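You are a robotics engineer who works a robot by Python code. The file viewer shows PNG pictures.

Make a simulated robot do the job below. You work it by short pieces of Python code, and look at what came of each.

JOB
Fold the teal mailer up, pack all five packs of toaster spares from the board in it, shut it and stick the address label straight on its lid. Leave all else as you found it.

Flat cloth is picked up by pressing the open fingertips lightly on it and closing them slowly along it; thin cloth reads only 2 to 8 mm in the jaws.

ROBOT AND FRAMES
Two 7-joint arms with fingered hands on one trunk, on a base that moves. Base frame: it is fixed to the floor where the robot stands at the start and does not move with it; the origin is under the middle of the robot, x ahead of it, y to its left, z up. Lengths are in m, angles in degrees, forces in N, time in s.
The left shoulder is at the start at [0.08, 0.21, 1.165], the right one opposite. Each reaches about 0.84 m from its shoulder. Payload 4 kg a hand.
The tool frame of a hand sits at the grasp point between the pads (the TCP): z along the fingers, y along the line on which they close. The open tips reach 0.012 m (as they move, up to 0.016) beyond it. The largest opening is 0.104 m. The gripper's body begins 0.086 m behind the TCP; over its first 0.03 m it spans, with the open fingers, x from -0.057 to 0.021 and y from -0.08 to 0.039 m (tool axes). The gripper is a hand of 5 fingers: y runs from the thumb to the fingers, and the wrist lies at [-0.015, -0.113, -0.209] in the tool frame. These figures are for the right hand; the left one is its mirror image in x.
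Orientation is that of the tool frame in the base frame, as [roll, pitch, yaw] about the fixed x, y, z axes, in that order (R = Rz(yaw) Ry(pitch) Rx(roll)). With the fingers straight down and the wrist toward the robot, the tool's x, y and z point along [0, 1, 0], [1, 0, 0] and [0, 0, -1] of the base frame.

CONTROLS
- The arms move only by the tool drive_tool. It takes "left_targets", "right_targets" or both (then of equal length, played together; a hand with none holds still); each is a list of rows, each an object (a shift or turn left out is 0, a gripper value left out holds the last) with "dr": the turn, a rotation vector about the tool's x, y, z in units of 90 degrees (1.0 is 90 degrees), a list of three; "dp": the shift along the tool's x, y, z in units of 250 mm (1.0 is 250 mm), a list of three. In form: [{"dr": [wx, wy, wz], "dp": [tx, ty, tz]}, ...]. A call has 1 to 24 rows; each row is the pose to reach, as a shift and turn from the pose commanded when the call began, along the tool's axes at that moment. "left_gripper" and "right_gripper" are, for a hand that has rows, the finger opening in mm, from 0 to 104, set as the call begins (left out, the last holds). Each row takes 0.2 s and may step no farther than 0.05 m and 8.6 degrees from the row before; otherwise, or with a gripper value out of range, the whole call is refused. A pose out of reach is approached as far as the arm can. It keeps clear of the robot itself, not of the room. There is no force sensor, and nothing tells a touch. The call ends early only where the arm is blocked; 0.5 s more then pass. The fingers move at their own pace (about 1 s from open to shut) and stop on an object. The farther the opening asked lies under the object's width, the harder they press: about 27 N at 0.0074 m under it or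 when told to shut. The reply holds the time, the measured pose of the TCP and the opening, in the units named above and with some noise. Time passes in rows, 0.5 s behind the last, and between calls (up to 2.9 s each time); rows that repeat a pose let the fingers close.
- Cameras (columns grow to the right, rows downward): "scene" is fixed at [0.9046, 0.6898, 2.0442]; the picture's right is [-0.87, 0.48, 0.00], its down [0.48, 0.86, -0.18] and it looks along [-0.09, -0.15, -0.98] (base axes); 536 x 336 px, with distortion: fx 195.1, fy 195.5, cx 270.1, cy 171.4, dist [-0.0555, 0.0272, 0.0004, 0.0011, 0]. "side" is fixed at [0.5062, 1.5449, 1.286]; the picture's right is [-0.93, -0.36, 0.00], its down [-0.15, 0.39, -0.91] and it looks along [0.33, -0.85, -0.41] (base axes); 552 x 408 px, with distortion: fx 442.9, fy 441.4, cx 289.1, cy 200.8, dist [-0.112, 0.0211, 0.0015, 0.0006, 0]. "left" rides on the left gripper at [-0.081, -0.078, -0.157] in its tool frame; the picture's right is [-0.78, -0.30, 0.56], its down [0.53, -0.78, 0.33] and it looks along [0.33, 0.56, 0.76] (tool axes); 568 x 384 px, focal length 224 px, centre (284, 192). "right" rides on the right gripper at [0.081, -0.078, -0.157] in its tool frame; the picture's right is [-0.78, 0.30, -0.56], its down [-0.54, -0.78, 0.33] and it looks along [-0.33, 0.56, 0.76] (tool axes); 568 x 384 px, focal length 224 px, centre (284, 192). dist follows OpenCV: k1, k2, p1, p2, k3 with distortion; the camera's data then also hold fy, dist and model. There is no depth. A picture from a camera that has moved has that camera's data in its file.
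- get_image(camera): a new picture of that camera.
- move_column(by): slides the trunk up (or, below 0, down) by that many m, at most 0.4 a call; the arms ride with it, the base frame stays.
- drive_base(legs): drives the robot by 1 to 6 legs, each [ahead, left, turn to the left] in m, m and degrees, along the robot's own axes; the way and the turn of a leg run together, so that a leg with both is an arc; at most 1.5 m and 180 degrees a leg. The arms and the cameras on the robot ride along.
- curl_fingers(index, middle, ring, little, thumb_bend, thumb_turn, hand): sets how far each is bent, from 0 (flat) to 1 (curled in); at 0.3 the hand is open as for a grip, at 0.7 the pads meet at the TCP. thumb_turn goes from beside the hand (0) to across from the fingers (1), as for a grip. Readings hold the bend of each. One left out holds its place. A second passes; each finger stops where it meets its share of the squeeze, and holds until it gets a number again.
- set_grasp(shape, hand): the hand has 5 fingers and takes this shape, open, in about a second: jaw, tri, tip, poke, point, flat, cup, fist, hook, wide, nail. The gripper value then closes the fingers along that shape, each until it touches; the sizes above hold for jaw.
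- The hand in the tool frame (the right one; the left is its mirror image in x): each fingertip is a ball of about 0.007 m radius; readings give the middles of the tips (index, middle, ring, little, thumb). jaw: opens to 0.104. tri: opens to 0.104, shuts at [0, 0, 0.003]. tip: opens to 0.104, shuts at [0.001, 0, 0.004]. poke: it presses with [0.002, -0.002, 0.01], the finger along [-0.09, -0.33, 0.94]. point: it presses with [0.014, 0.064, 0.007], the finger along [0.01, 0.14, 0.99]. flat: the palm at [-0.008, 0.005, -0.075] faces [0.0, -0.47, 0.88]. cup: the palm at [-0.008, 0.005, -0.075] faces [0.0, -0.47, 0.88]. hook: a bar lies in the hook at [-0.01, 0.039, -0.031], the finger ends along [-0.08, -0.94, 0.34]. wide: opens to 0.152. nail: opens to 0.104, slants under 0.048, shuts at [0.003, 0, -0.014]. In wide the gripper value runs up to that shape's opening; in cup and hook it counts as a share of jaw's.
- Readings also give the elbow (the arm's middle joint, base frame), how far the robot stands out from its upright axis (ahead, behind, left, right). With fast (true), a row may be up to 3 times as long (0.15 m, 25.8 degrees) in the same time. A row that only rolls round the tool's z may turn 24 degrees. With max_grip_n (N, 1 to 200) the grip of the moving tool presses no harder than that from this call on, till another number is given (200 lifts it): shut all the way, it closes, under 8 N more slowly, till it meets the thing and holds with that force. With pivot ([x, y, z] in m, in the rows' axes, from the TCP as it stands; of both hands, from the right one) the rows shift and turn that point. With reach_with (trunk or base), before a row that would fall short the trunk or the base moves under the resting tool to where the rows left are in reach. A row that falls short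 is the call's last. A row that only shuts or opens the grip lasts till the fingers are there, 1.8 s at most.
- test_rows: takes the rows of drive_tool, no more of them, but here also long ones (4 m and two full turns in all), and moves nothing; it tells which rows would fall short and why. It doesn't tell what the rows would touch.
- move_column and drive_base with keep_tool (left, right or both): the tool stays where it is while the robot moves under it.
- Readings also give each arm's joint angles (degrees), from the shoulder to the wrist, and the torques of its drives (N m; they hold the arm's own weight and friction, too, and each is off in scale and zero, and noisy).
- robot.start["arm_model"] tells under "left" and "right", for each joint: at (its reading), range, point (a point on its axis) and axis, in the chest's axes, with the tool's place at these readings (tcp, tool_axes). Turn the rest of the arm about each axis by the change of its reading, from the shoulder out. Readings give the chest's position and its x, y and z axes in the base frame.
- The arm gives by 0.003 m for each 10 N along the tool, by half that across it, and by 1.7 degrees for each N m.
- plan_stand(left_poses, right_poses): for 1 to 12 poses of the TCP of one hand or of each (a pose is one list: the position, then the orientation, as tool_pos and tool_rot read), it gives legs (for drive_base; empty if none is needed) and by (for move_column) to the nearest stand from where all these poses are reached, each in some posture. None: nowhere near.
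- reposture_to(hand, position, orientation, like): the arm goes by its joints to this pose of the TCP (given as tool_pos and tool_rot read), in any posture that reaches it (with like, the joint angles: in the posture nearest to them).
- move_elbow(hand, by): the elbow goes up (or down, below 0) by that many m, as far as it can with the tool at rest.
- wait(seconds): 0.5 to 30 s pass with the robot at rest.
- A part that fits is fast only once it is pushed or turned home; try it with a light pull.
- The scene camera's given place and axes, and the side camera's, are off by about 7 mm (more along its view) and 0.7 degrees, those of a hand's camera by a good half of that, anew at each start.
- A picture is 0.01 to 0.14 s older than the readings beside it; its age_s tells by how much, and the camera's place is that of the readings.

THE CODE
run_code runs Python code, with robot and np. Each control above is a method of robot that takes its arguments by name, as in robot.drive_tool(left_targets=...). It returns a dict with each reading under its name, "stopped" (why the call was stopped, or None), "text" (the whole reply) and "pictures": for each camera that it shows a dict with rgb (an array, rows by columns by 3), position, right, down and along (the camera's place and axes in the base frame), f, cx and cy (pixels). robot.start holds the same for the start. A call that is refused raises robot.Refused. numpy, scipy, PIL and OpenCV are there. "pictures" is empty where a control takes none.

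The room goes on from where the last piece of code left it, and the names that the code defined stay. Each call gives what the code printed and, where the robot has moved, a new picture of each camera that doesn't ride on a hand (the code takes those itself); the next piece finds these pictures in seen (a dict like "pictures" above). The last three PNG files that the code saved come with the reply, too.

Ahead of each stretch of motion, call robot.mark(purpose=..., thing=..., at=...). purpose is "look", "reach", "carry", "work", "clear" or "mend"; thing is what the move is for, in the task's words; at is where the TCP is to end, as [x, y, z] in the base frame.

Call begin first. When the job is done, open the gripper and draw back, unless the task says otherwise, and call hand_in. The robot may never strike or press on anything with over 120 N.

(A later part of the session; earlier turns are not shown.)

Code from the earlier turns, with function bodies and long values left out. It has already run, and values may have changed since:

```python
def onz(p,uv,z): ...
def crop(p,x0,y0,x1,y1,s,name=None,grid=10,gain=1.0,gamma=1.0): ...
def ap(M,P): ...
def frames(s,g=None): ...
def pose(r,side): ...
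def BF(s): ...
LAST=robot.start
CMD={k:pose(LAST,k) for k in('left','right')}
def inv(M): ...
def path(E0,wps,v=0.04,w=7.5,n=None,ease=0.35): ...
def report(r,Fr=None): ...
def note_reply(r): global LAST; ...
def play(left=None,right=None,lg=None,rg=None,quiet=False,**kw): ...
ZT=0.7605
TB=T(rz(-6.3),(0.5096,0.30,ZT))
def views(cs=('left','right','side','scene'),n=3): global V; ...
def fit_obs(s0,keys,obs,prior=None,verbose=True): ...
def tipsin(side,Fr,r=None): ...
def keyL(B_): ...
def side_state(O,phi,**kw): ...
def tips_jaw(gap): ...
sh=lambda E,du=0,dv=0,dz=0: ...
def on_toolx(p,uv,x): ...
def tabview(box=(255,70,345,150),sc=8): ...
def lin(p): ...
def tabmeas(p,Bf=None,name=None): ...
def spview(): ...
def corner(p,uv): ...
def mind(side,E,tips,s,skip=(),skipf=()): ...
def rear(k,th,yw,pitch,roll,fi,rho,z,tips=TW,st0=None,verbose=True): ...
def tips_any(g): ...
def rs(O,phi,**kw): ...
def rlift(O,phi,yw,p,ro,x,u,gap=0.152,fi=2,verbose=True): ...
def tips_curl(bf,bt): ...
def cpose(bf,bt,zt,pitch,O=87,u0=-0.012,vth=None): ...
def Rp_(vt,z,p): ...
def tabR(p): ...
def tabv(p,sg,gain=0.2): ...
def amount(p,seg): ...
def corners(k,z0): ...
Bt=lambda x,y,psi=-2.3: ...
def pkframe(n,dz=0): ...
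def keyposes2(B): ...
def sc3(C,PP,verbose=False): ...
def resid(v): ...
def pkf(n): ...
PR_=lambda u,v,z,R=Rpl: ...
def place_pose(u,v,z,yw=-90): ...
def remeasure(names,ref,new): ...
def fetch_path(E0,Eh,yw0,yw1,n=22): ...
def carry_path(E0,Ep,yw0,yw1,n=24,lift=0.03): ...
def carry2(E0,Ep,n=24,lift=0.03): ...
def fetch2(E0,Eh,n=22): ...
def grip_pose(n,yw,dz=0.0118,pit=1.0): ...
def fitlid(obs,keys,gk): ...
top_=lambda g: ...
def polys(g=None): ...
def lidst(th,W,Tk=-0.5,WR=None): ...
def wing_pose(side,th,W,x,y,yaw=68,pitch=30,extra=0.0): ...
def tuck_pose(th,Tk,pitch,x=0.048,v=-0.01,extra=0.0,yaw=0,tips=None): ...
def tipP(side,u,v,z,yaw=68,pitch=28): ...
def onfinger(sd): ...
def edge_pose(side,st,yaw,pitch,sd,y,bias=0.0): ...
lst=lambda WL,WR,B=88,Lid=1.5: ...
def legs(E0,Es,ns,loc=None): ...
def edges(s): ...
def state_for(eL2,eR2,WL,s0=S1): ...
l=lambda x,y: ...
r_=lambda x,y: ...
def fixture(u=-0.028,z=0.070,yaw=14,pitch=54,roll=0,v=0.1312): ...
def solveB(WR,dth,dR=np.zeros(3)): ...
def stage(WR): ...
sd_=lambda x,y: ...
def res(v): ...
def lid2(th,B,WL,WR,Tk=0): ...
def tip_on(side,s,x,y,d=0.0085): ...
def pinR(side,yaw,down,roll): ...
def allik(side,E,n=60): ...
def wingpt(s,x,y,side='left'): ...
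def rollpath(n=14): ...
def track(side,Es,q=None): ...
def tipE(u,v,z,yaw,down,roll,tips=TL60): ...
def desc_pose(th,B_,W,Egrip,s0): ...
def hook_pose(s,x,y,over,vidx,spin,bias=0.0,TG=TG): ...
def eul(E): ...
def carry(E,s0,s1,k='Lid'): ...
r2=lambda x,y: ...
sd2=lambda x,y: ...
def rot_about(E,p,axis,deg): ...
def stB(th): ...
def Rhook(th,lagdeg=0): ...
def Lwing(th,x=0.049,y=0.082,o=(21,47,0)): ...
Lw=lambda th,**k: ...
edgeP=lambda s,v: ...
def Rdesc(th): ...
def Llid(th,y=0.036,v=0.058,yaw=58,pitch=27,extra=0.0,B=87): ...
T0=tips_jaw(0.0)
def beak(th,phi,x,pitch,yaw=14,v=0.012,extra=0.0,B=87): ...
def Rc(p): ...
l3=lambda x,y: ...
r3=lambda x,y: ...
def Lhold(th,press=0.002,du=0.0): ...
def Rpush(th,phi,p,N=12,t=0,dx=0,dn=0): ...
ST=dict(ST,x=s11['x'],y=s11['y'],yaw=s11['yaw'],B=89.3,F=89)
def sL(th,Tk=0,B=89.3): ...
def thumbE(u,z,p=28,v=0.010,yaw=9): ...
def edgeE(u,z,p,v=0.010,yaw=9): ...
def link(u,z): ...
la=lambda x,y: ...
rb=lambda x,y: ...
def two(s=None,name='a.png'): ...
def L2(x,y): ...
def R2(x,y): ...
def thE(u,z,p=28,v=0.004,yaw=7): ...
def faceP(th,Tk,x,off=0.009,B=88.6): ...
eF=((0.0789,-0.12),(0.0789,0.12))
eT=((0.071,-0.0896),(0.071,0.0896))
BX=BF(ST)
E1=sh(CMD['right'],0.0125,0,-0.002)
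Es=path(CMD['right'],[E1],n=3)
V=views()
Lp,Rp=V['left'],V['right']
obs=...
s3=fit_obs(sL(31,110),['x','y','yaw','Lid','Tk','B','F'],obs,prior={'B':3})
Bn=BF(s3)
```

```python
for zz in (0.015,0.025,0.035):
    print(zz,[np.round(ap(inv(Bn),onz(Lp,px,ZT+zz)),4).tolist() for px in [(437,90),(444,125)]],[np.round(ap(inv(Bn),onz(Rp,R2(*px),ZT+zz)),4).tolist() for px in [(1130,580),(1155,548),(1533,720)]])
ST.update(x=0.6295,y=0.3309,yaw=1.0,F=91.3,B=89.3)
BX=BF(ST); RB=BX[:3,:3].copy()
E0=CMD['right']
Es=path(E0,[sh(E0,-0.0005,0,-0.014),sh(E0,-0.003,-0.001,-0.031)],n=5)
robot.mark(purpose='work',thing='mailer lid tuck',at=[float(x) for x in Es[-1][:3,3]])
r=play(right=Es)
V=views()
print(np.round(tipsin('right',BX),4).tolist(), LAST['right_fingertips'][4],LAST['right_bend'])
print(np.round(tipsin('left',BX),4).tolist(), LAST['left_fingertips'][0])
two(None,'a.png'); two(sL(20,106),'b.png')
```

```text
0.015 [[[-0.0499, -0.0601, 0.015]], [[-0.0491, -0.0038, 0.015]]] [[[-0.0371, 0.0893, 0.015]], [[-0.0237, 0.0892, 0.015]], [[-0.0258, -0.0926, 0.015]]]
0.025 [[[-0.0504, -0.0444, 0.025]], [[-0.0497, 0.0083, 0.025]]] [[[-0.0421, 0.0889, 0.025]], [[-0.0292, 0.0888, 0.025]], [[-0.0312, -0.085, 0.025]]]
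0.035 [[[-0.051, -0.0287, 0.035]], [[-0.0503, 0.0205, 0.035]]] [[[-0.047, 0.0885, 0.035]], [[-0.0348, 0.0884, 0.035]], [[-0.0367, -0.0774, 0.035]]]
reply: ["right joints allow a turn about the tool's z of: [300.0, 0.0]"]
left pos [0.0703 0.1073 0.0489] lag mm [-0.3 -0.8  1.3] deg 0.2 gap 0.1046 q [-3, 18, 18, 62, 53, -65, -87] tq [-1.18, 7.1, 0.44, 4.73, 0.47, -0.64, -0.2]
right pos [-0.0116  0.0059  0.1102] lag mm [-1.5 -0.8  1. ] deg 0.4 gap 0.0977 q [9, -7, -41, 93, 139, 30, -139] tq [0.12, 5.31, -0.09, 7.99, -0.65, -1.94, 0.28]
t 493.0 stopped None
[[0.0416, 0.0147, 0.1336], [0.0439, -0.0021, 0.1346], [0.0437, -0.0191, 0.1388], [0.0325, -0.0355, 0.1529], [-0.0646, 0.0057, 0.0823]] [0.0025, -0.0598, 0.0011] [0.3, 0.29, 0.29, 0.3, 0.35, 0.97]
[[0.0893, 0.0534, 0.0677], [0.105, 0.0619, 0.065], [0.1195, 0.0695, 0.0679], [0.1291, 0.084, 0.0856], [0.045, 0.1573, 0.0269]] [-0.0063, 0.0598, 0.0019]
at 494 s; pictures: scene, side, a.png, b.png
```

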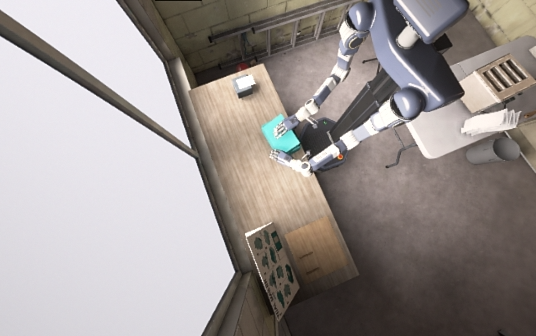

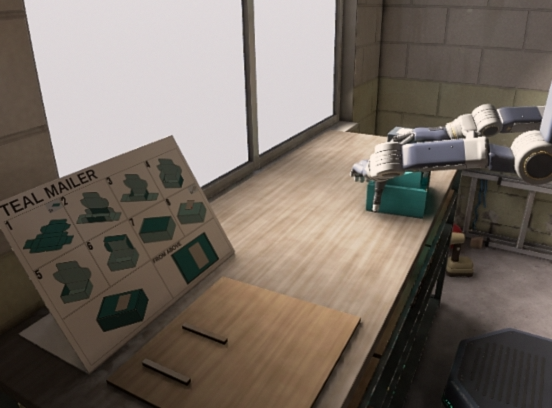

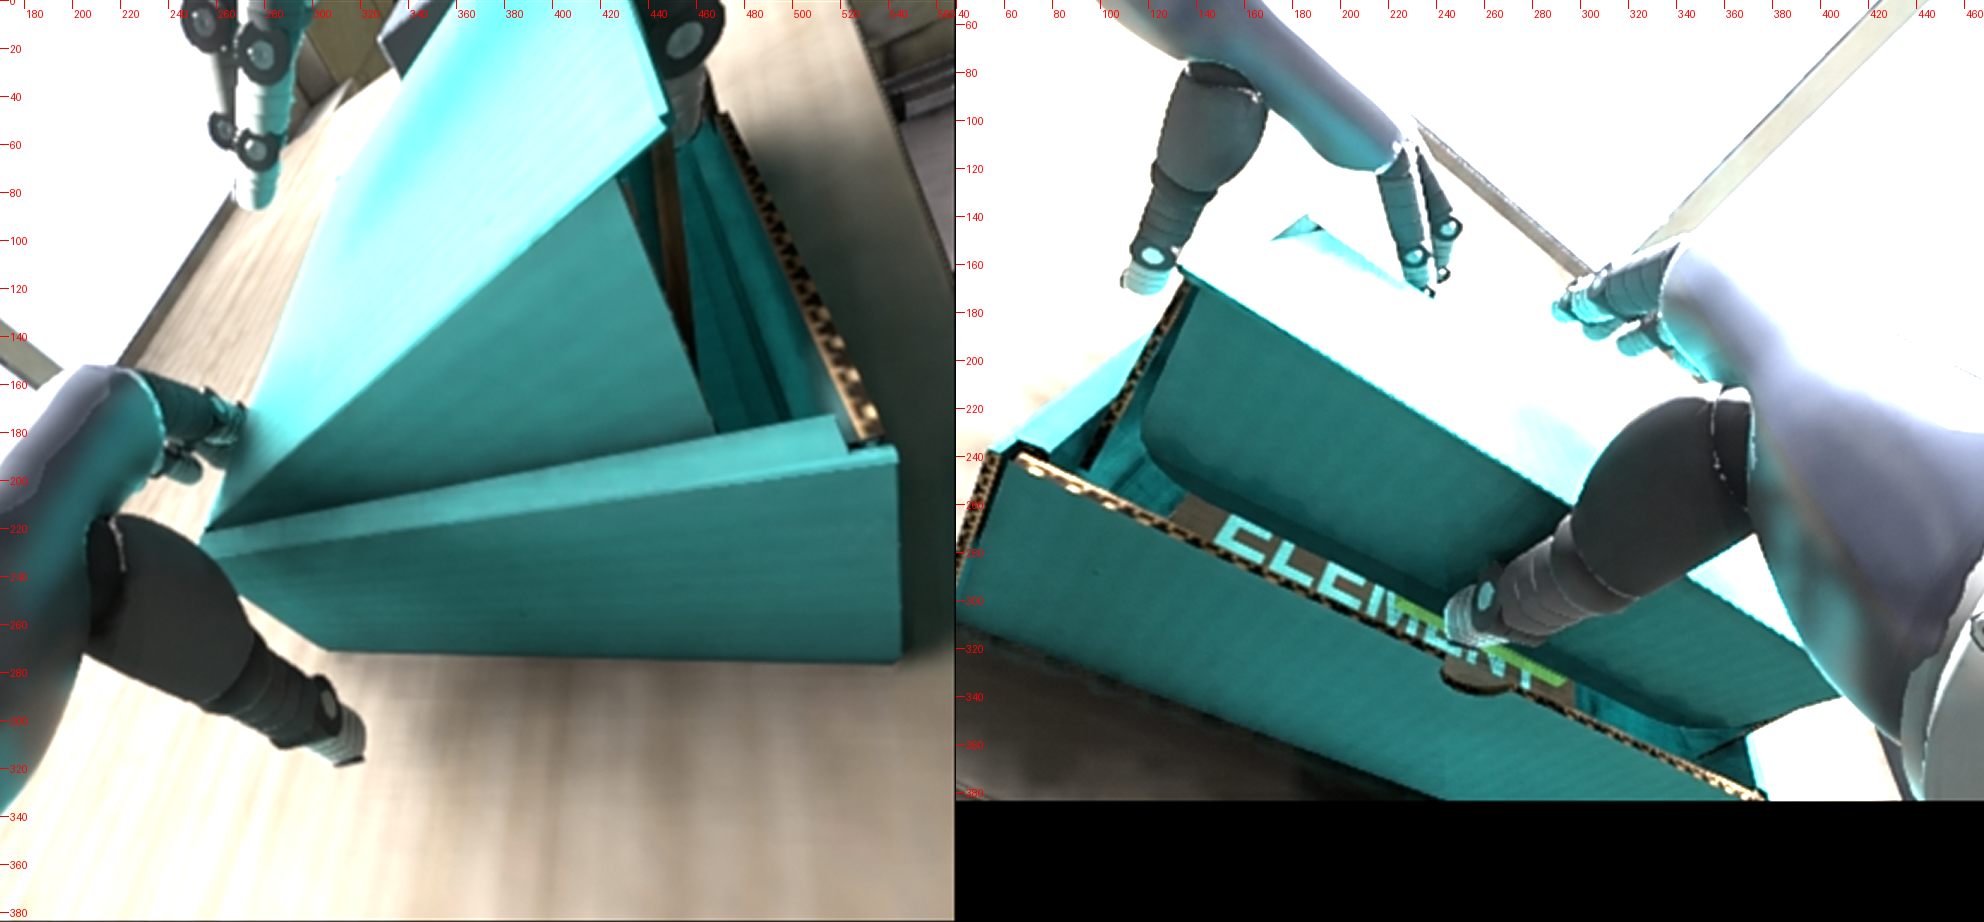

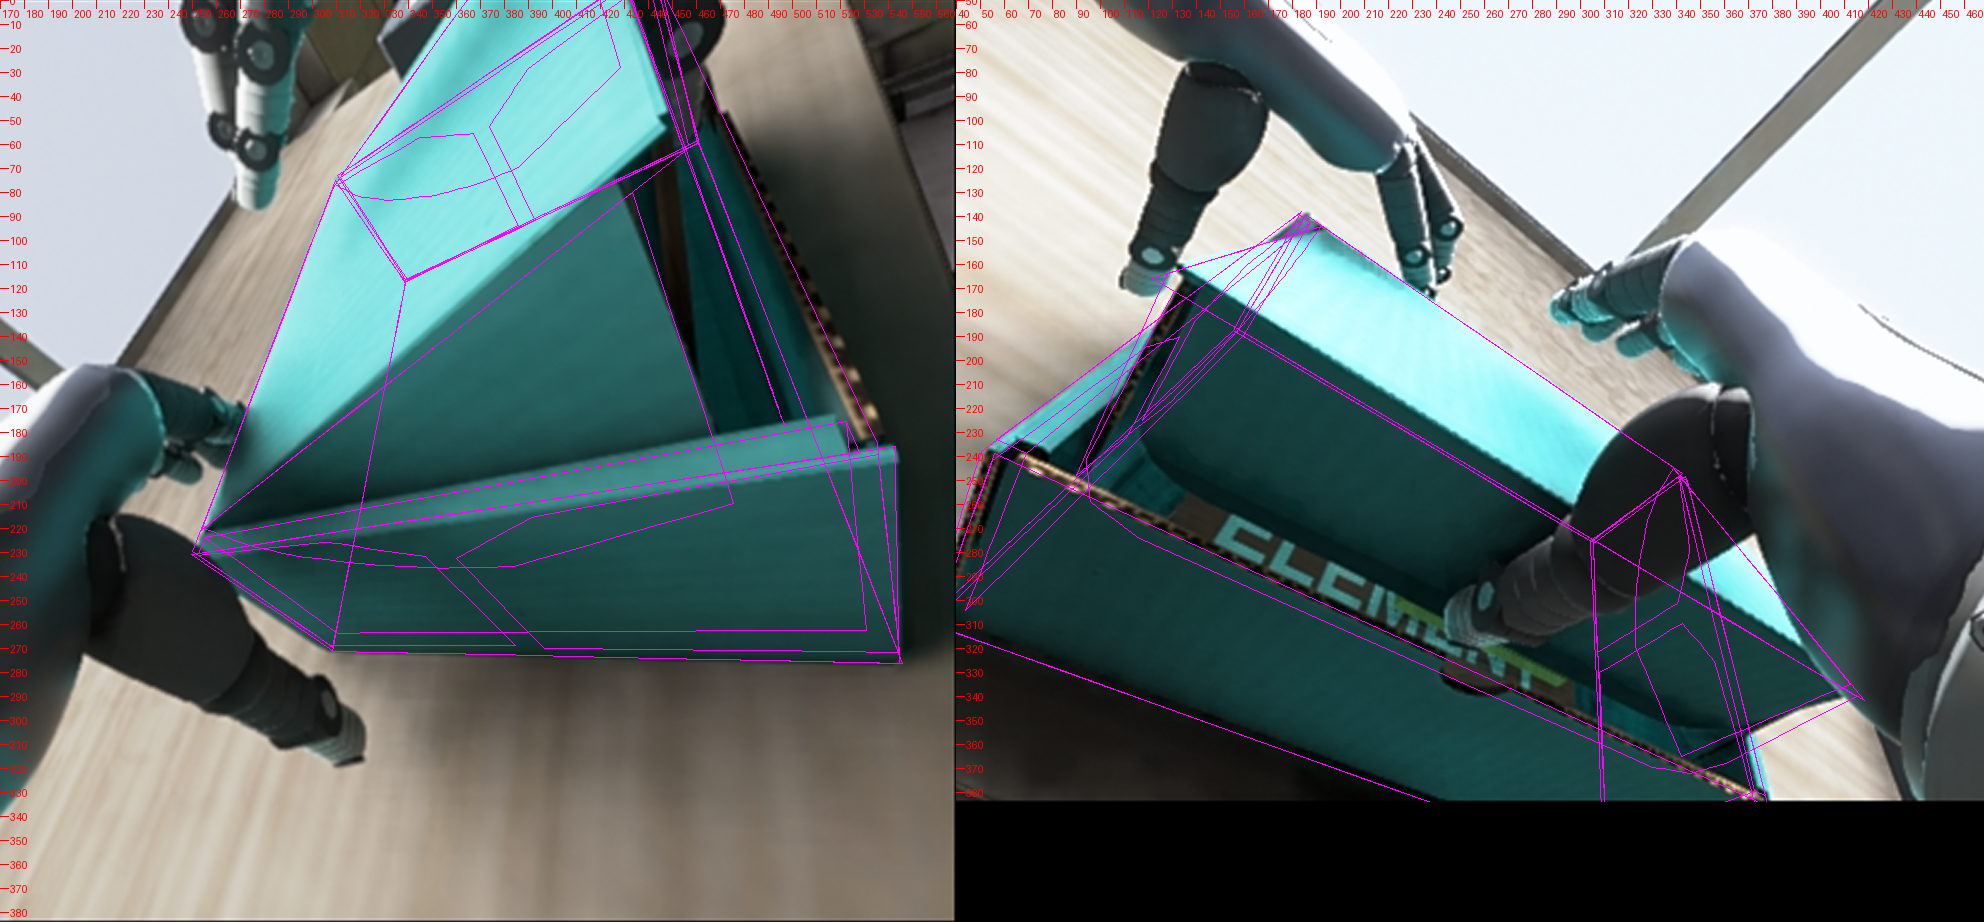

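```python
Lp,Rp=V['left'],V['right']
obs=[(Lp,'OL',(0,0.076),L2(899,661)),(Lp,'OL',(0,-0.076),L2(330,649)),(Lp,'OL',(0.0799,0.076),L2(897,454)),(Lp,'OL',(0.0799,-0.076),L2(199,547)),
 (Lp,'F',eF,L2(866,420)),(Lp,'F',eF,L2(730,128)),(Lp,'WL',(0,-0.143),L2(617,180)),(Lp,'WL',((0,-0.143),(0.069,-0.118)),L2(712,428)),(Lp,'Lid',(0.149,0.1119),L2(667,126)),
 (Rp,'F',eF,R2(1028,463)),(Rp,'F',eF,R2(1745,790)),(Rp,'F',((0,-0.12),(0,0.12)),R2(1440,797)),
 (Rp,'Lid',(0.149,0.1119),R2(1177,263)),(Rp,'Lid',((0.149,0.1119),(0.149,-0.1119)),R2(1800,650)),
 (Rp,'Tk',eT,R2(1190,496)),(Rp,'Tk',eT,R2(1400,598)),(Rp,'Tk',eT,R2(1620,700)),(Lp,'Tk',((0,0.1076),(0.053,0.1076)),L2(667,190)),(Lp,'Tk',((0,0.1076),(0.053,0.1076)),L2(682,300))]
s3=fit_obs(sL(22,118),['x','y','yaw','Lid','Tk','B','F'],obs,prior={'B':3})
print('theta',180-s3['B']-s3['Lid'])
two(s3,'c.png')
Bn=BF(s3)
print(np.round(ap(inv(Bn),edgeP(s3,0)),4), np.round(tipsin('right',Bn)[4],4))
for zz in (0.03,0.04,0.05):
    print(zz,[np.round(ap(inv(Bn),onz(Rp,R2(*px),ZT+zz)),4).tolist() for px in [(1398,612),(1560,686)]])
Er=pose(LAST,'right')
for g in (104,60,45,35,25,15,0):
    tp=np.array(tips_jaw(g)) if g>1 else np.array(T0)
    P=ap(inv(Bn)@Er,tp)[:4]
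    d=P[:,[0,2]]-np.array([0.0775,0.0797]); rr=np.hypot(*d.T)
    th_=np.degrees(np.arctan2(d[:,1],-d[:,0])-np.arcsin(0.0092/rr))
    print(g,np.round(0.7-0.4*g/104,2),np.round(tp[1],4),np.round(P[1],4),np.round(th_,1),np.round(rr,3))
```

```text
x 0.6293(0.0006) y 0.3303(0.0004) yaw 0.9536(0.3) Lid 69.12(0.3) Tk 117.8(0.5) B 89.4(0.2) F 91.65(0.4) | res [ 0.4  0.2  1.8  0.5 -0.6 -4.2 -2.3  2.6  0.6  0.6 -0.7 -3.5  0.1 -0.4
  0.8 -1.1 -1.4 -2.4 -5.1  0.7  0.  -0.3 -0.4  0.9  0.6  0. ]
theta 21.4770984644026
[[-0.0546  0.      0.0636]] [-0.0644  0.0063  0.0823]
0.03 [[[-0.0371, 0.0062, 0.03]], [[-0.0361, -0.0714, 0.03]]]
0.04 [[[-0.0434, 0.0102, 0.04]], [[-0.0424, -0.0631, 0.04]]]
0.05 [[[-0.0497, 0.0142, 0.05]], [[-0.0487, -0.0549, 0.05]]]
104 0.3 [-0.011 52.007  0.004] [46.3911  2.3838 23.4744] [152.1 153.2 153.2  63.5] [   51.898    51.887    51.935 15986.908]
60 0.47 [-0.011 30.007  0.004] [26.7629  1.3736 13.5893] [152.  153.1 153.2  63.6] [  29.917   29.91    29.938 5318.995]
45 0.53 [-0.011 22.507  0.004] [20.0715  1.0292 10.2194] [152.  153.1 153.1  63.7] [  22.423   22.418   22.44  2991.028]
35 0.57 [-0.011 17.507  0.004] [15.6106  0.7996  7.9729] [151.9 153.  153.   63.8] [  17.428   17.423   17.441 1808.775]
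25 0.6 [-0.011 12.507  0.004] [11.1496  0.57    5.7263] [151.8 152.9 152.9  64. ] [ 12.432  12.429  12.442 922.3  ]
15 0.64 [-0.011  7.507  0.004] [6.6887 0.3404 3.4797] [151.6 152.7 152.7  64.5] [  7.436   7.434   7.443 331.604]
0 0.7 [-0.011  0.007  0.004] [-0.0028 -0.004   0.1098] [14.2 14.4 16.9 23.2] [0.087 0.086 0.087 0.095]
at 494 s; pictures: c.png
```

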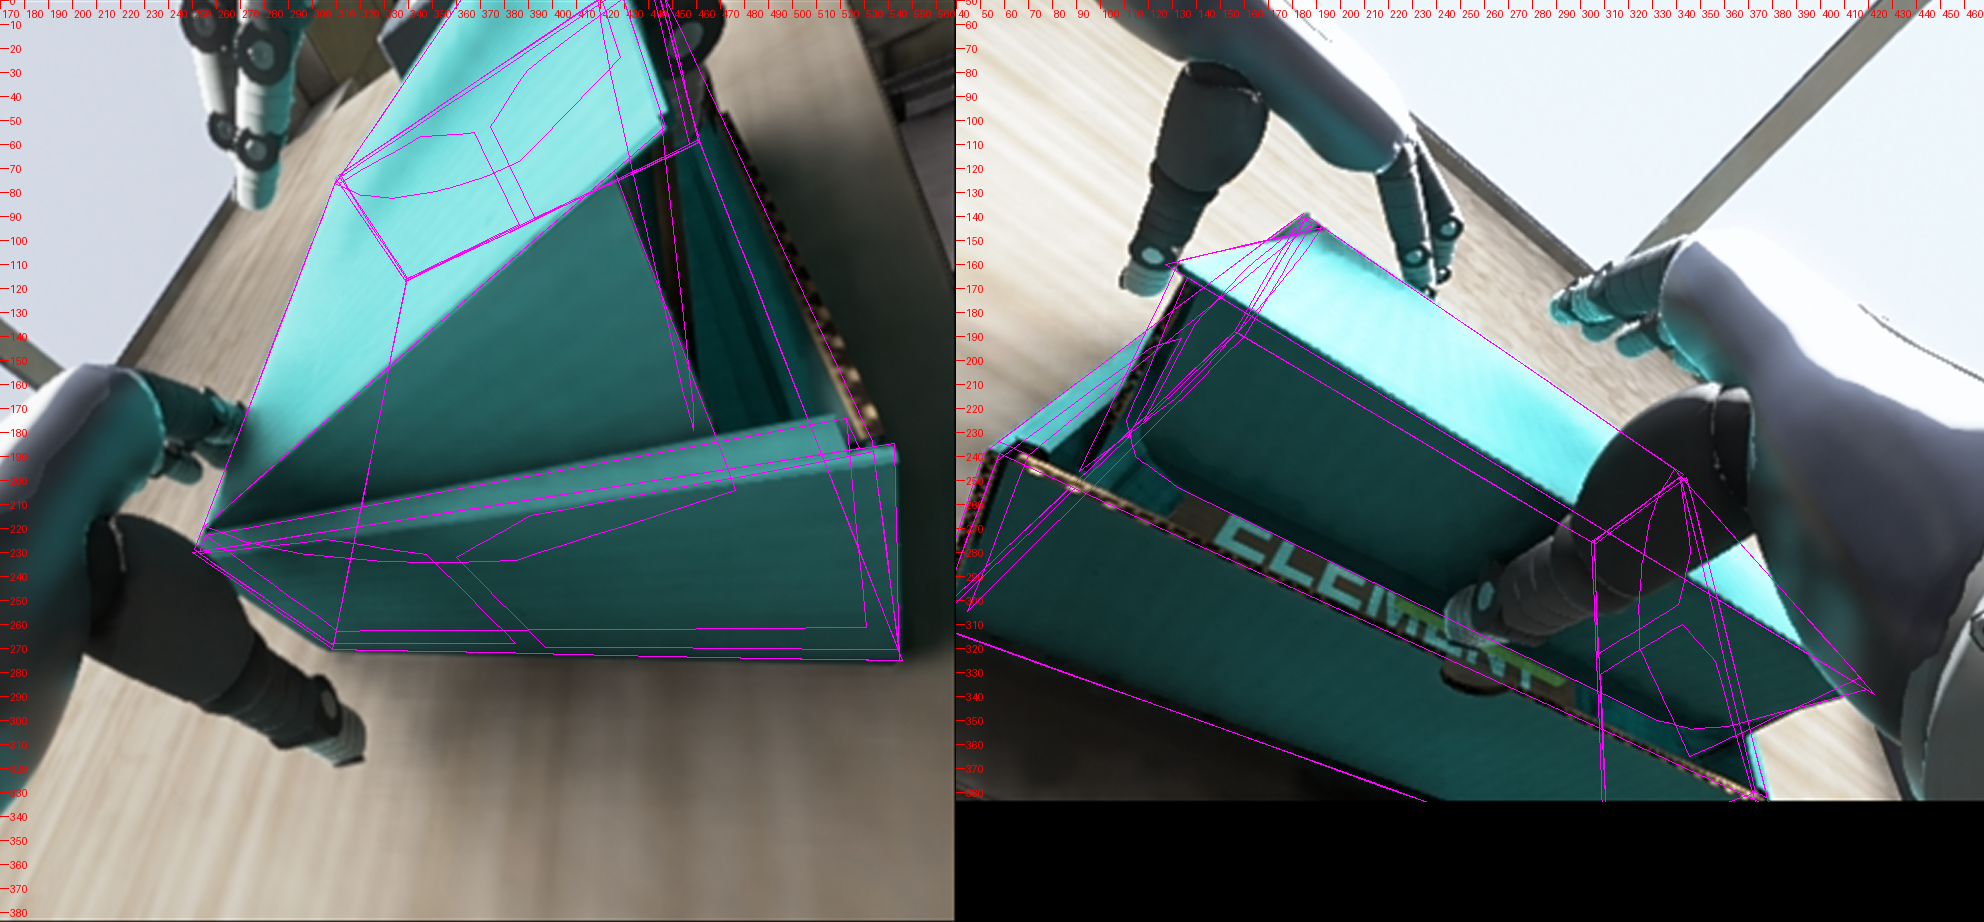

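```python
robot.mark(purpose='work',thing='mailer lid',at=[float(x) for x in CMD['right'][:3,3]])
r=robot.curl_fingers(index=0.63,middle=0.63,ring=0.65,little=0.5,hand='right')
note_reply(r); report(r,BX)
V=views()
print(np.round(tipsin('right',BX),4).tolist(), LAST['right_fingertips'],LAST['right_bend'])
two(None,'a.png'); two(sL(19,116),'b.png')
```

```text
left pos [0.0715 0.1075 0.0505] lag mm [ 0.9 -0.6  2.9] deg 0.3 gap 0.1004 q [-3, 18, 18, 62, 53, -65, -87] tq [-1.0, 6.08, 0.26, 4.61, 0.41, -0.66, -0.29]
right pos [-0.0096  0.0072  0.1097] lag mm [0.5 0.5 0.5] deg 0.2 gap 0.0746 q [9, -7, -41, 93, 139, 30, -139] tq [-0.34, 3.97, 0.0, 8.11, -0.44, -1.44, 0.25]
t 494.9 stopped None
[[0.0207, 0.0143, 0.1161], [0.0115, -0.0031, 0.1139], [0.0065, -0.0202, 0.1159], [0.0278, -0.0362, 0.1421], [-0.0618, 0.0054, 0.0818]] [[0.0056, 0.0302, 0.0081], [-0.0113, 0.0202, 0.0056], [-0.0281, 0.0159, 0.0012], [-0.0452, 0.046, -0.0129], [0.0008, -0.0592, 0.0012]] [0.47, 0.59, 0.63, 0.41, 0.35, 0.98]
at 495 s; pictures: scene, side, a.png, b.png
```

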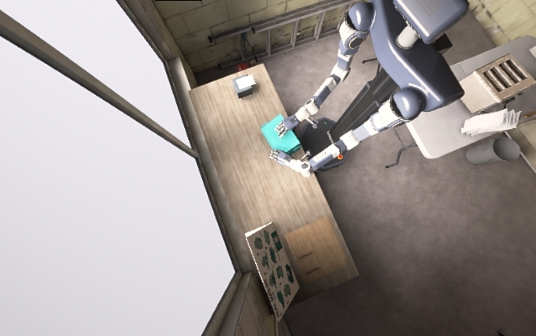

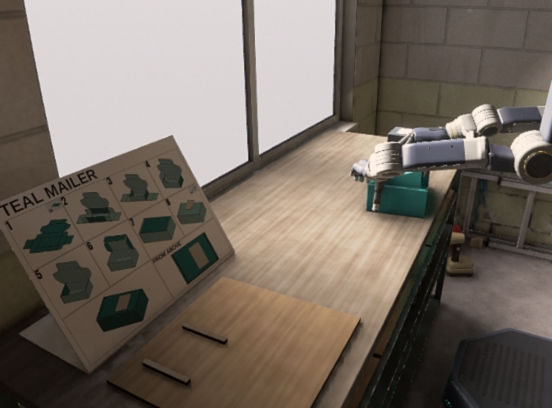

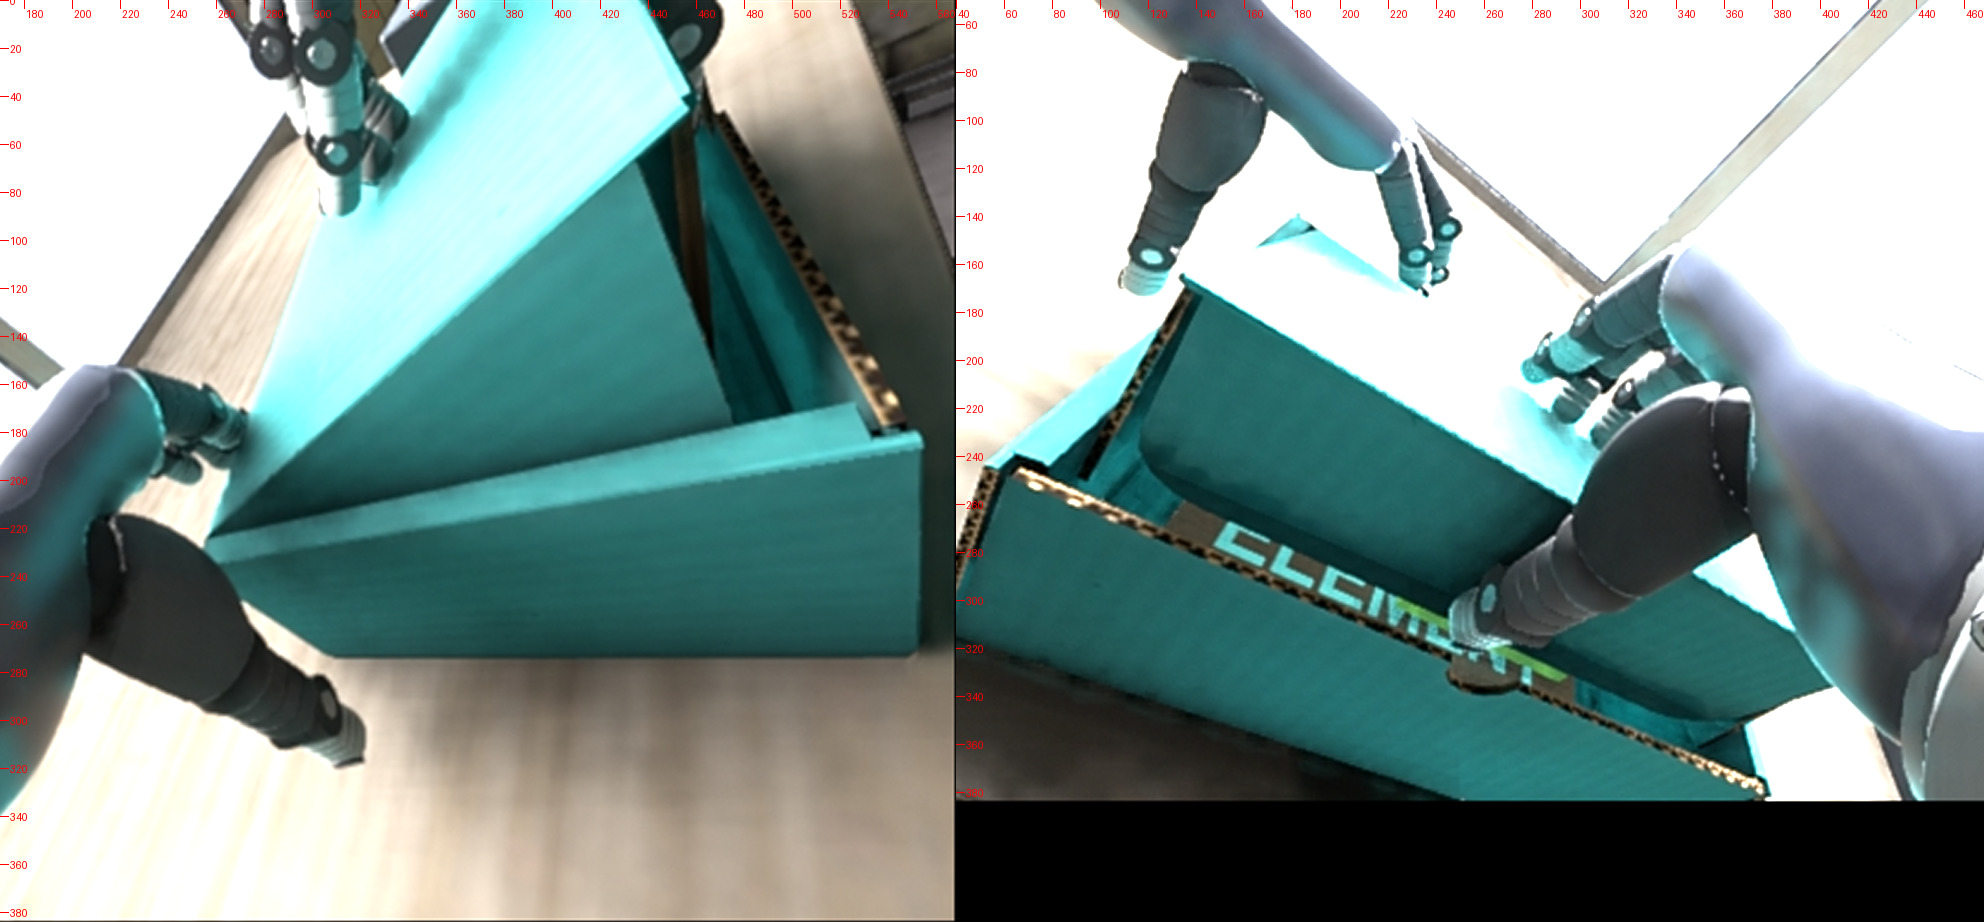

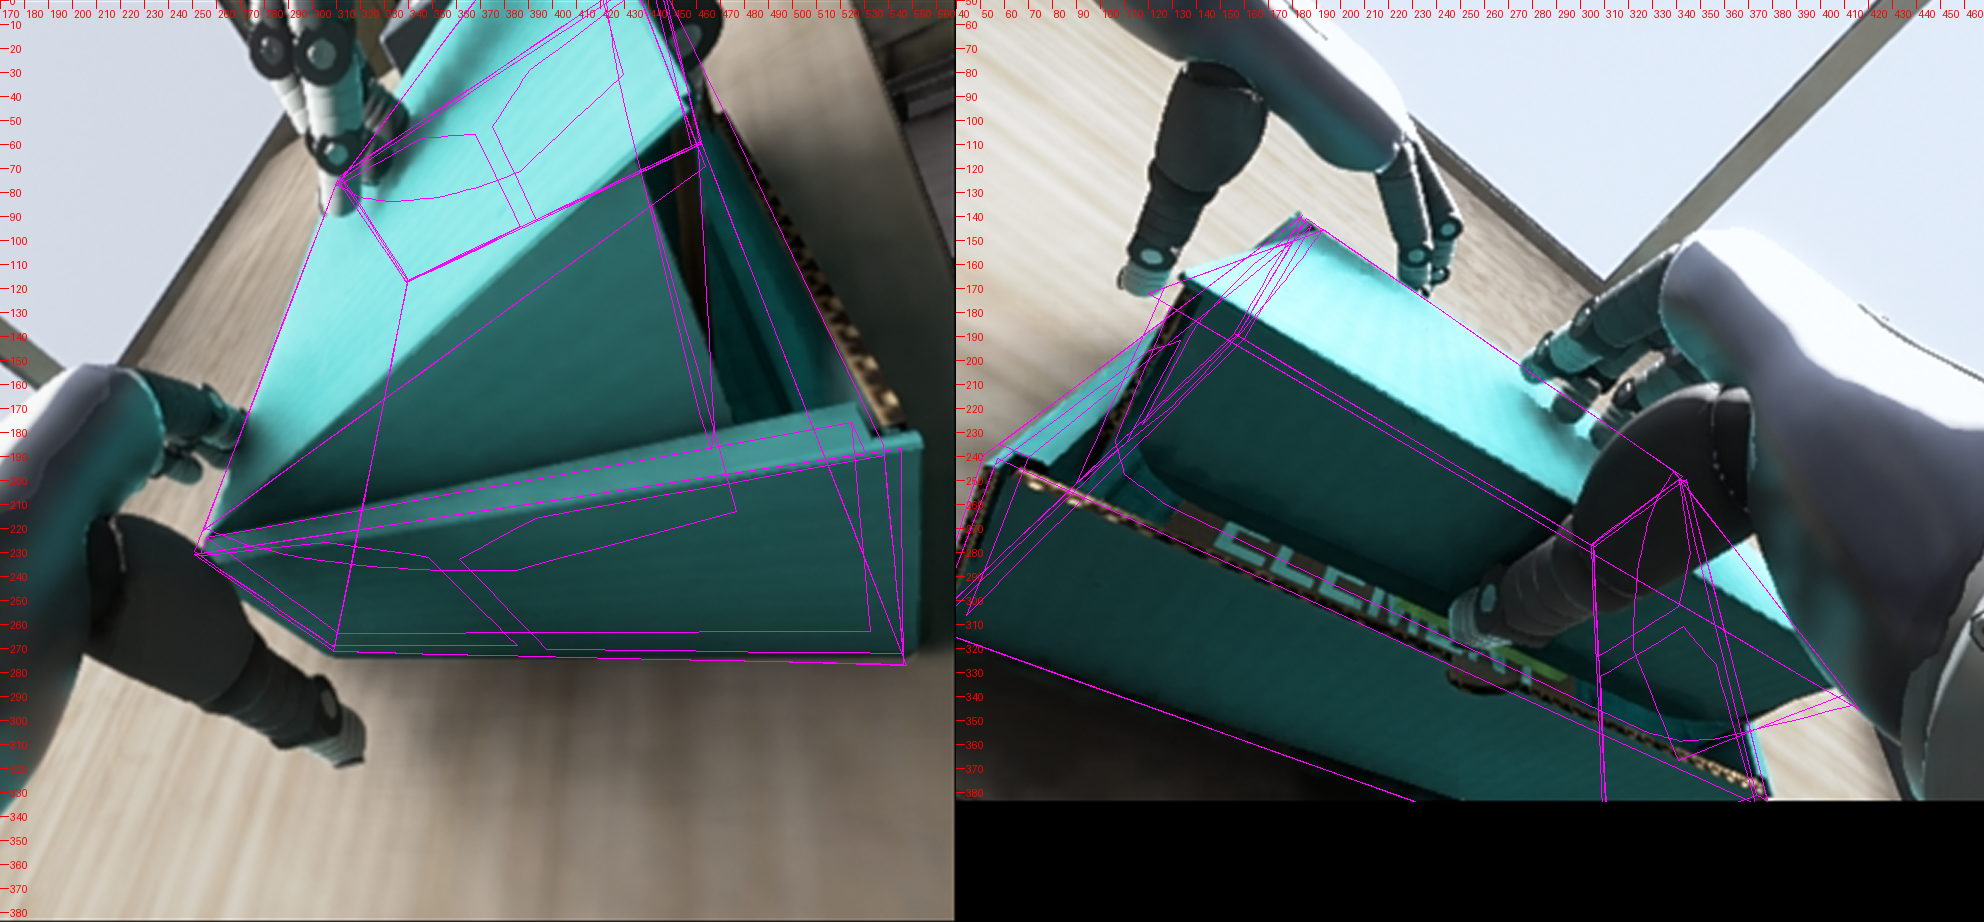

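```python
robot.mark(purpose='work',thing='mailer lid',at=[float(x) for x in CMD['right'][:3,3]])
r=robot.curl_fingers(thumb_bend=0.05,hand='right')
note_reply(r); report(r,BX)
V=views()
print(np.round(tipsin('right',BX),4).tolist(), LAST['right_fingertips'],LAST['right_bend'])
two(None,'a.png'); two(sL(20,103),'b.png')
```

```text
left pos [0.0697 0.1082 0.0462] lag mm [-0.9  0.1 -1.4] deg 0.1 gap 0.1005 q [-3, 18, 18, 62, 53, -65, -87] tq [-0.96, 8.21, 0.59, 6.05, 1.06, -0.07, -0.18]
right pos [-0.0102  0.0062  0.1098] lag mm [-0.1 -0.5  0.6] deg 0.2 gap 0.0965 q [9, -7, -41, 93, 139, 30, -138] tq [-0.51, 3.92, 0.02, 7.59, -0.37, -0.98, 0.12]
t 496.1 stopped None
[[0.0201, 0.0133, 0.1162], [0.0084, -0.0043, 0.1132], [0.004, -0.0205, 0.116], [0.0259, -0.0364, 0.1422], [-0.0854, -0.0006, 0.0825]] [[0.0056, 0.0302, 0.0081], [-0.0114, 0.0176, 0.0051], [-0.0274, 0.0142, 0.0003], [-0.0444, 0.0449, -0.0136], [-0.003, -0.0796, -0.0098]] [0.47, 0.62, 0.65, 0.42, 0.0, 0.98]
at 496 s; pictures: scene, side, a.png, b.png
```

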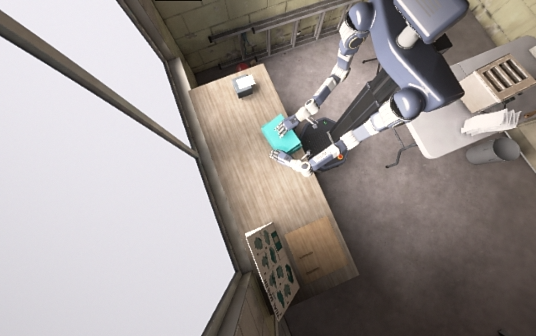

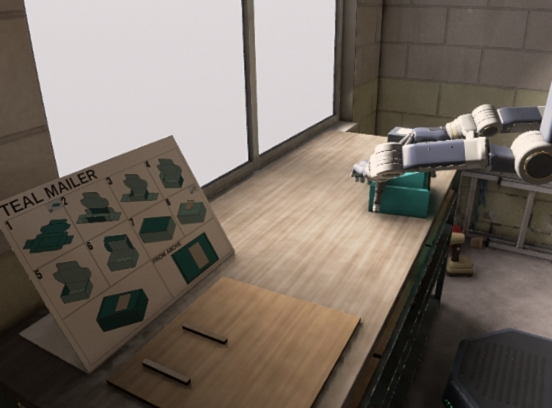

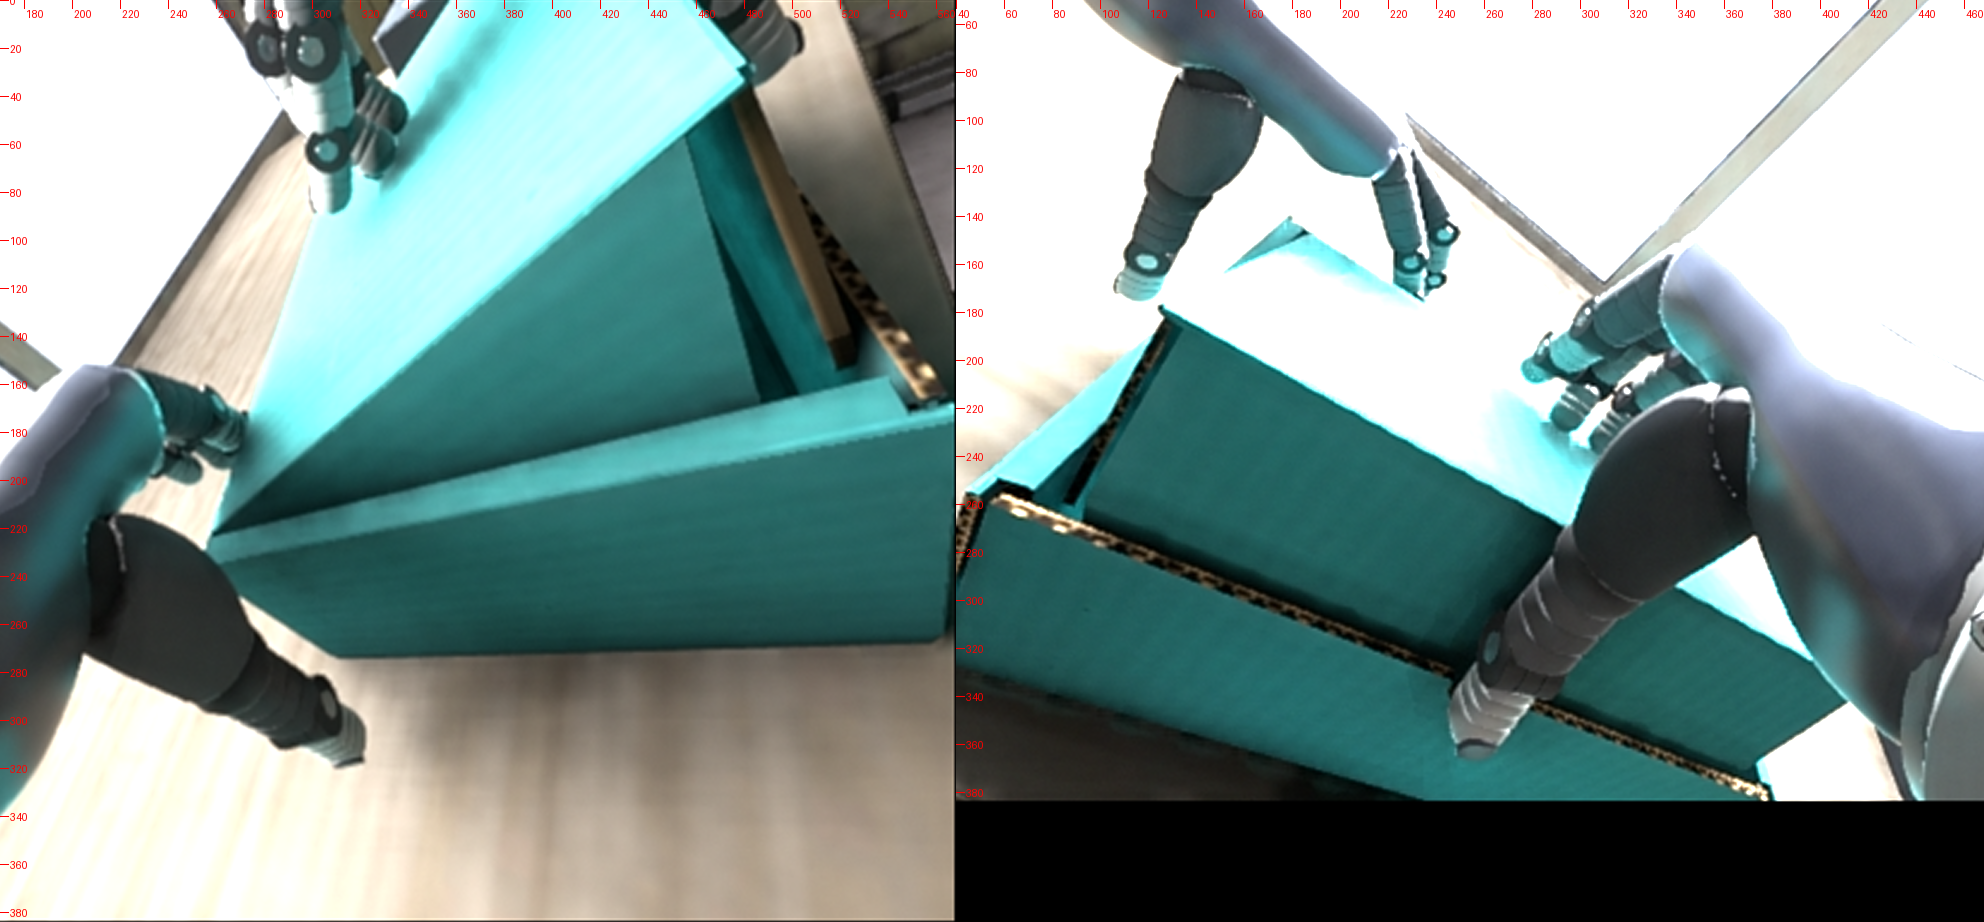

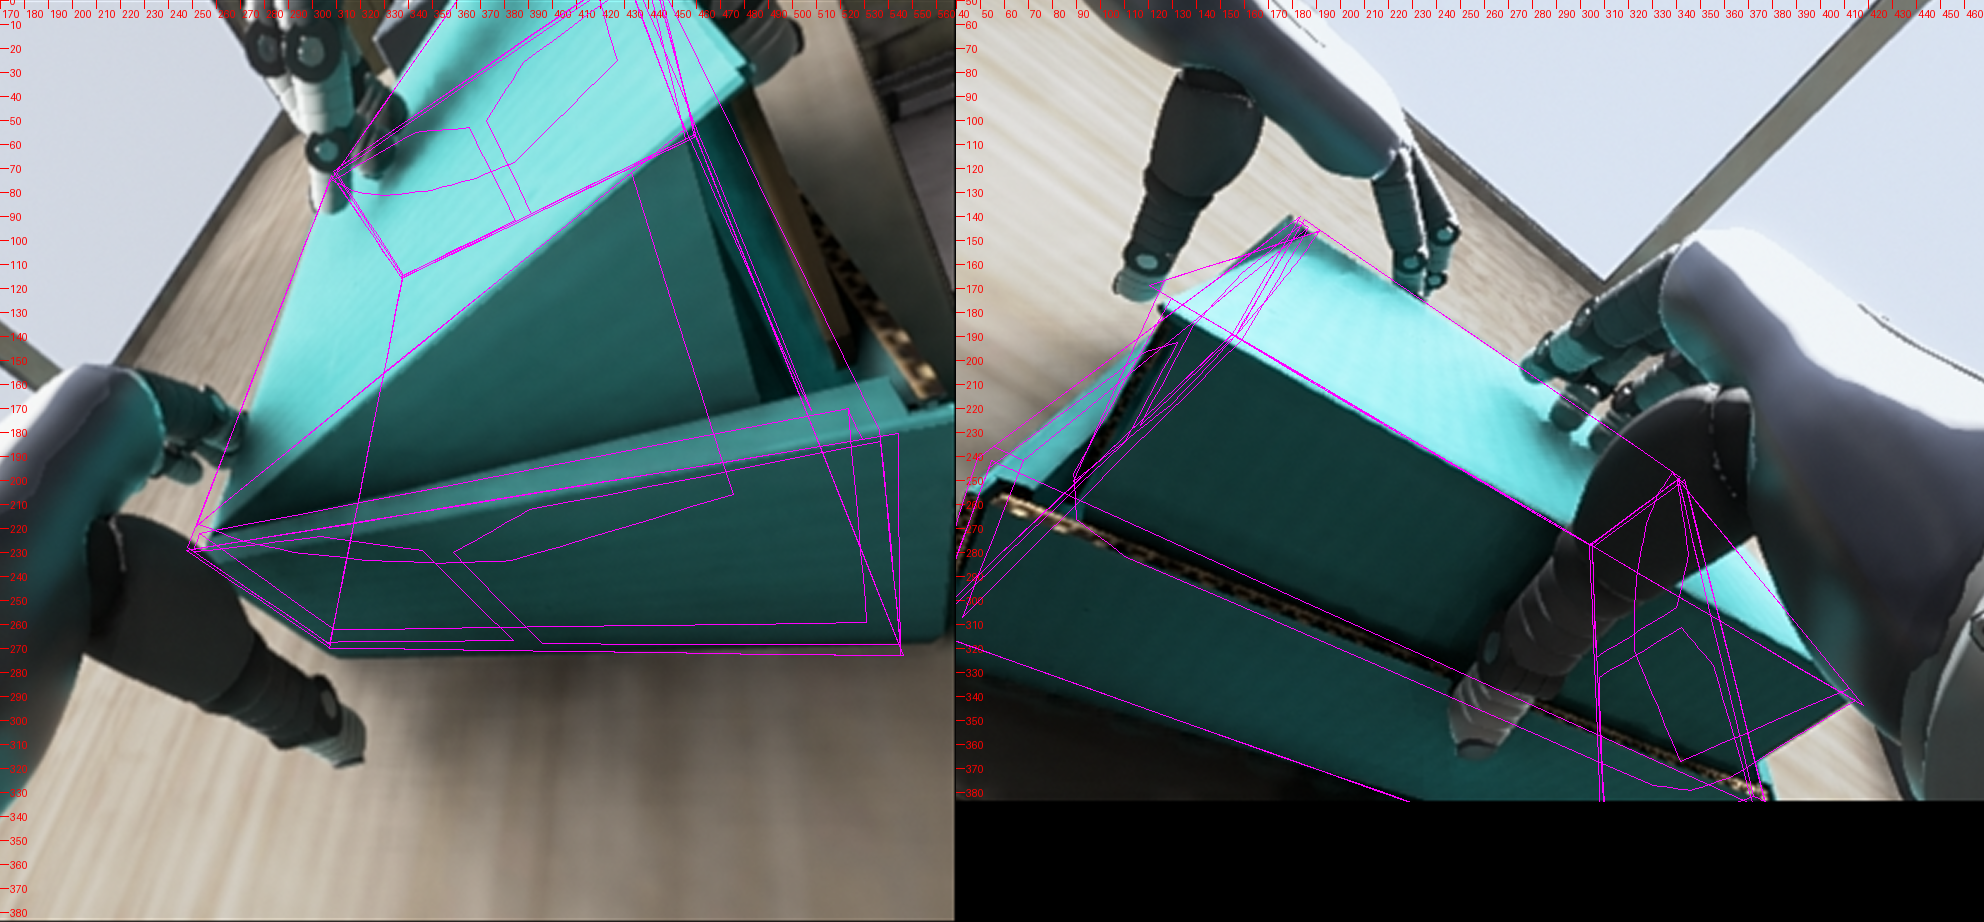

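```python
Lp,Rp=V['left'],V['right']
obs=[(Lp,'OL',(0,0.076),L2(942,640)),(Lp,'OL',(0,-0.076),L2(338,656)),(Lp,'OL',((0.0799,0.076),(0.0799,-0.076)),L2(940,410)),(Lp,'OL',(0.0799,-0.076),L2(208,550)),
 (Lp,'F',eF,L2(922,380)),(Lp,'F',eF,L2(830,245)),(Lp,'WL',(0,-0.143),L2(686,135)),(Lp,'WL',((0,-0.143),(0.069,-0.118)),L2(759,398)),(Lp,'Lid',(0.149,0.1119),L2(746,77)),
 (Rp,'F',eF,R2(1010,502)),(Rp,'F',eF,R2(1750,787)),(Rp,'F',eF,R2(1400,652)),(Rp,'F',((0,-0.12),(0,0.12)),R2(1420,799)),(Rp,'OL',(0.0799,0.076),R2(968,492)),
 (Rp,'Lid',(0.149,0.1119),R2(1160,306)),(Rp,'Lid',((0.149,0.1119),(0.149,-0.1119)),R2(1810,660)),
 (Lp,'Tk',((0,0.1076),(0.053,0.1076)),L2(760,140)),(Lp,'Tk',((0,0.1076),(0.053,0.1076)),L2(838,335))]
s3=fit_obs(sL(20,103),['x','y','yaw','Lid','Tk','B','F'],obs,prior={'B':3})
th0=180-s3['B']-s3['Lid']; print('theta',th0)
two(s3,'c.png')
ST.update(x=s3['x'],y=s3['y'],yaw=s3['yaw'],B=89.3); BX=BF(ST); RB=BX[:3,:3].copy()
print(np.round(ap(inv(BX),edgeP(s3,0)),4)); print(np.round(tipsin('right',BX),4).tolist())
print(np.round(ap(inv(TB)@BX,np.array([[-0.0765,0.123,0],[-0.0765,-0.123,0],[0,0,0]])),4))
TRn=np.array(LAST['right_fingertips'])
Hh=np.array([0.0775,0,0.0797])
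def lidE(E0,P0,dth,dp,extra=0):
    # middle fingertip rides on the lid as it closes by dth; hand pitches down by dp
    d=P0-Hh; c,s_=np.cos(np.radians(dth)),np.sin(np.radians(dth))
    P=Hh+np.array([c*d[0]-s_*d[2],d[1],s_*d[0]+c*d[2]-extra])
    a=np.radians(dp); Ry=np.array([[np.cos(a),0,np.sin(a)],[0,1,0],[-np.sin(a),0,np.cos(a)]])
    E=np.eye(4); E[:3,:3]=RB@Ry@RB.T@E0[:3,:3]; E[:3,3]=ap(BX,P)[0]-E[:3,:3]@TRn[1]
    return E
E0=CMD['right']; P0=ap(inv(BX)@E0,TRn[1])[0]
Es=[lidE(E0,P0,th0*f,7*min(1,f*1.5),0.003*f) for f in (0.15,0.35,0.58,0.8,0.93,1.0)]
for E in Es: print(np.round(ap(inv(BX)@E,TRn)[[0,1,2,4]],4).tolist())
print([np.round(t[0][[4,5,6]]) for t in track('right',Es)])
```

```text
x 0.6285(0.0006) y 0.3307(0.0004) yaw 3.695(0.2) Lid 70.41(0.3) Tk 102.9(0.7) B 89.27(0.3) F 91.64(0.4) | res [-0.8 -0.4  2.3  0.6 -1.5 -4.2  3.6  0.1  0.5 -0.2 -3.1 -1.3 -0.5  0.3
 -0.2 -0.4 -0.4 -1.2 -0.4  0.4 -5.7  0.4 -1.   0.5 -0.1]
theta 20.32241513527137
[[-0.0723 -0.      0.0612]]
[[0.0217, 0.0125, 0.1162], [0.0091, -0.0046, 0.1132], [0.004, -0.0206, 0.116], [0.0251, -0.0375, 0.1422], [-0.0843, 0.0035, 0.0825]]
[[ 0.0182  0.1514  0.    ]
 [ 0.0608 -0.0908  0.    ]
 [ 0.1148  0.0436  0.    ]]
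[[0.0202, 0.0129, 0.1112], [0.0076, -0.0041, 0.1085], [0.0025, -0.0201, 0.1114], [-0.0866, 0.0043, 0.0803]]
[[0.0184, 0.0129, 0.1052], [0.0057, -0.0041, 0.1029], [0.0007, -0.0201, 0.106], [-0.0895, 0.0043, 0.0781]]
[[0.0168, 0.0129, 0.098], [0.0039, -0.0041, 0.0963], [-0.0009, -0.0201, 0.0996], [-0.0922, 0.0043, 0.0755]]
[[0.0156, 0.0129, 0.0913], [0.0027, -0.0041, 0.0898], [-0.0021, -0.0201, 0.0932], [-0.0937, 0.0043, 0.0706]]
[[0.0151, 0.0129, 0.0875], [0.0022, -0.0041, 0.086], [-0.0026, -0.0201, 0.0893], [-0.0942, 0.0043, 0.0668]]
[[0.0149, 0.0129, 0.0854], [0.002, -0.0041, 0.0839], [-0.0028, -0.0201, 0.0873], [-0.0944, 0.0043, 0.0647]]
[array([ 141.,   32., -139.]), array([ 144.,   34., -141.]), array([ 147.,   37., -143.]), array([ 148.,   37., -143.]), array([ 147.,   37., -143.]), array([ 147.,   36., -142.])]
at 496 s; pictures: c.png
```

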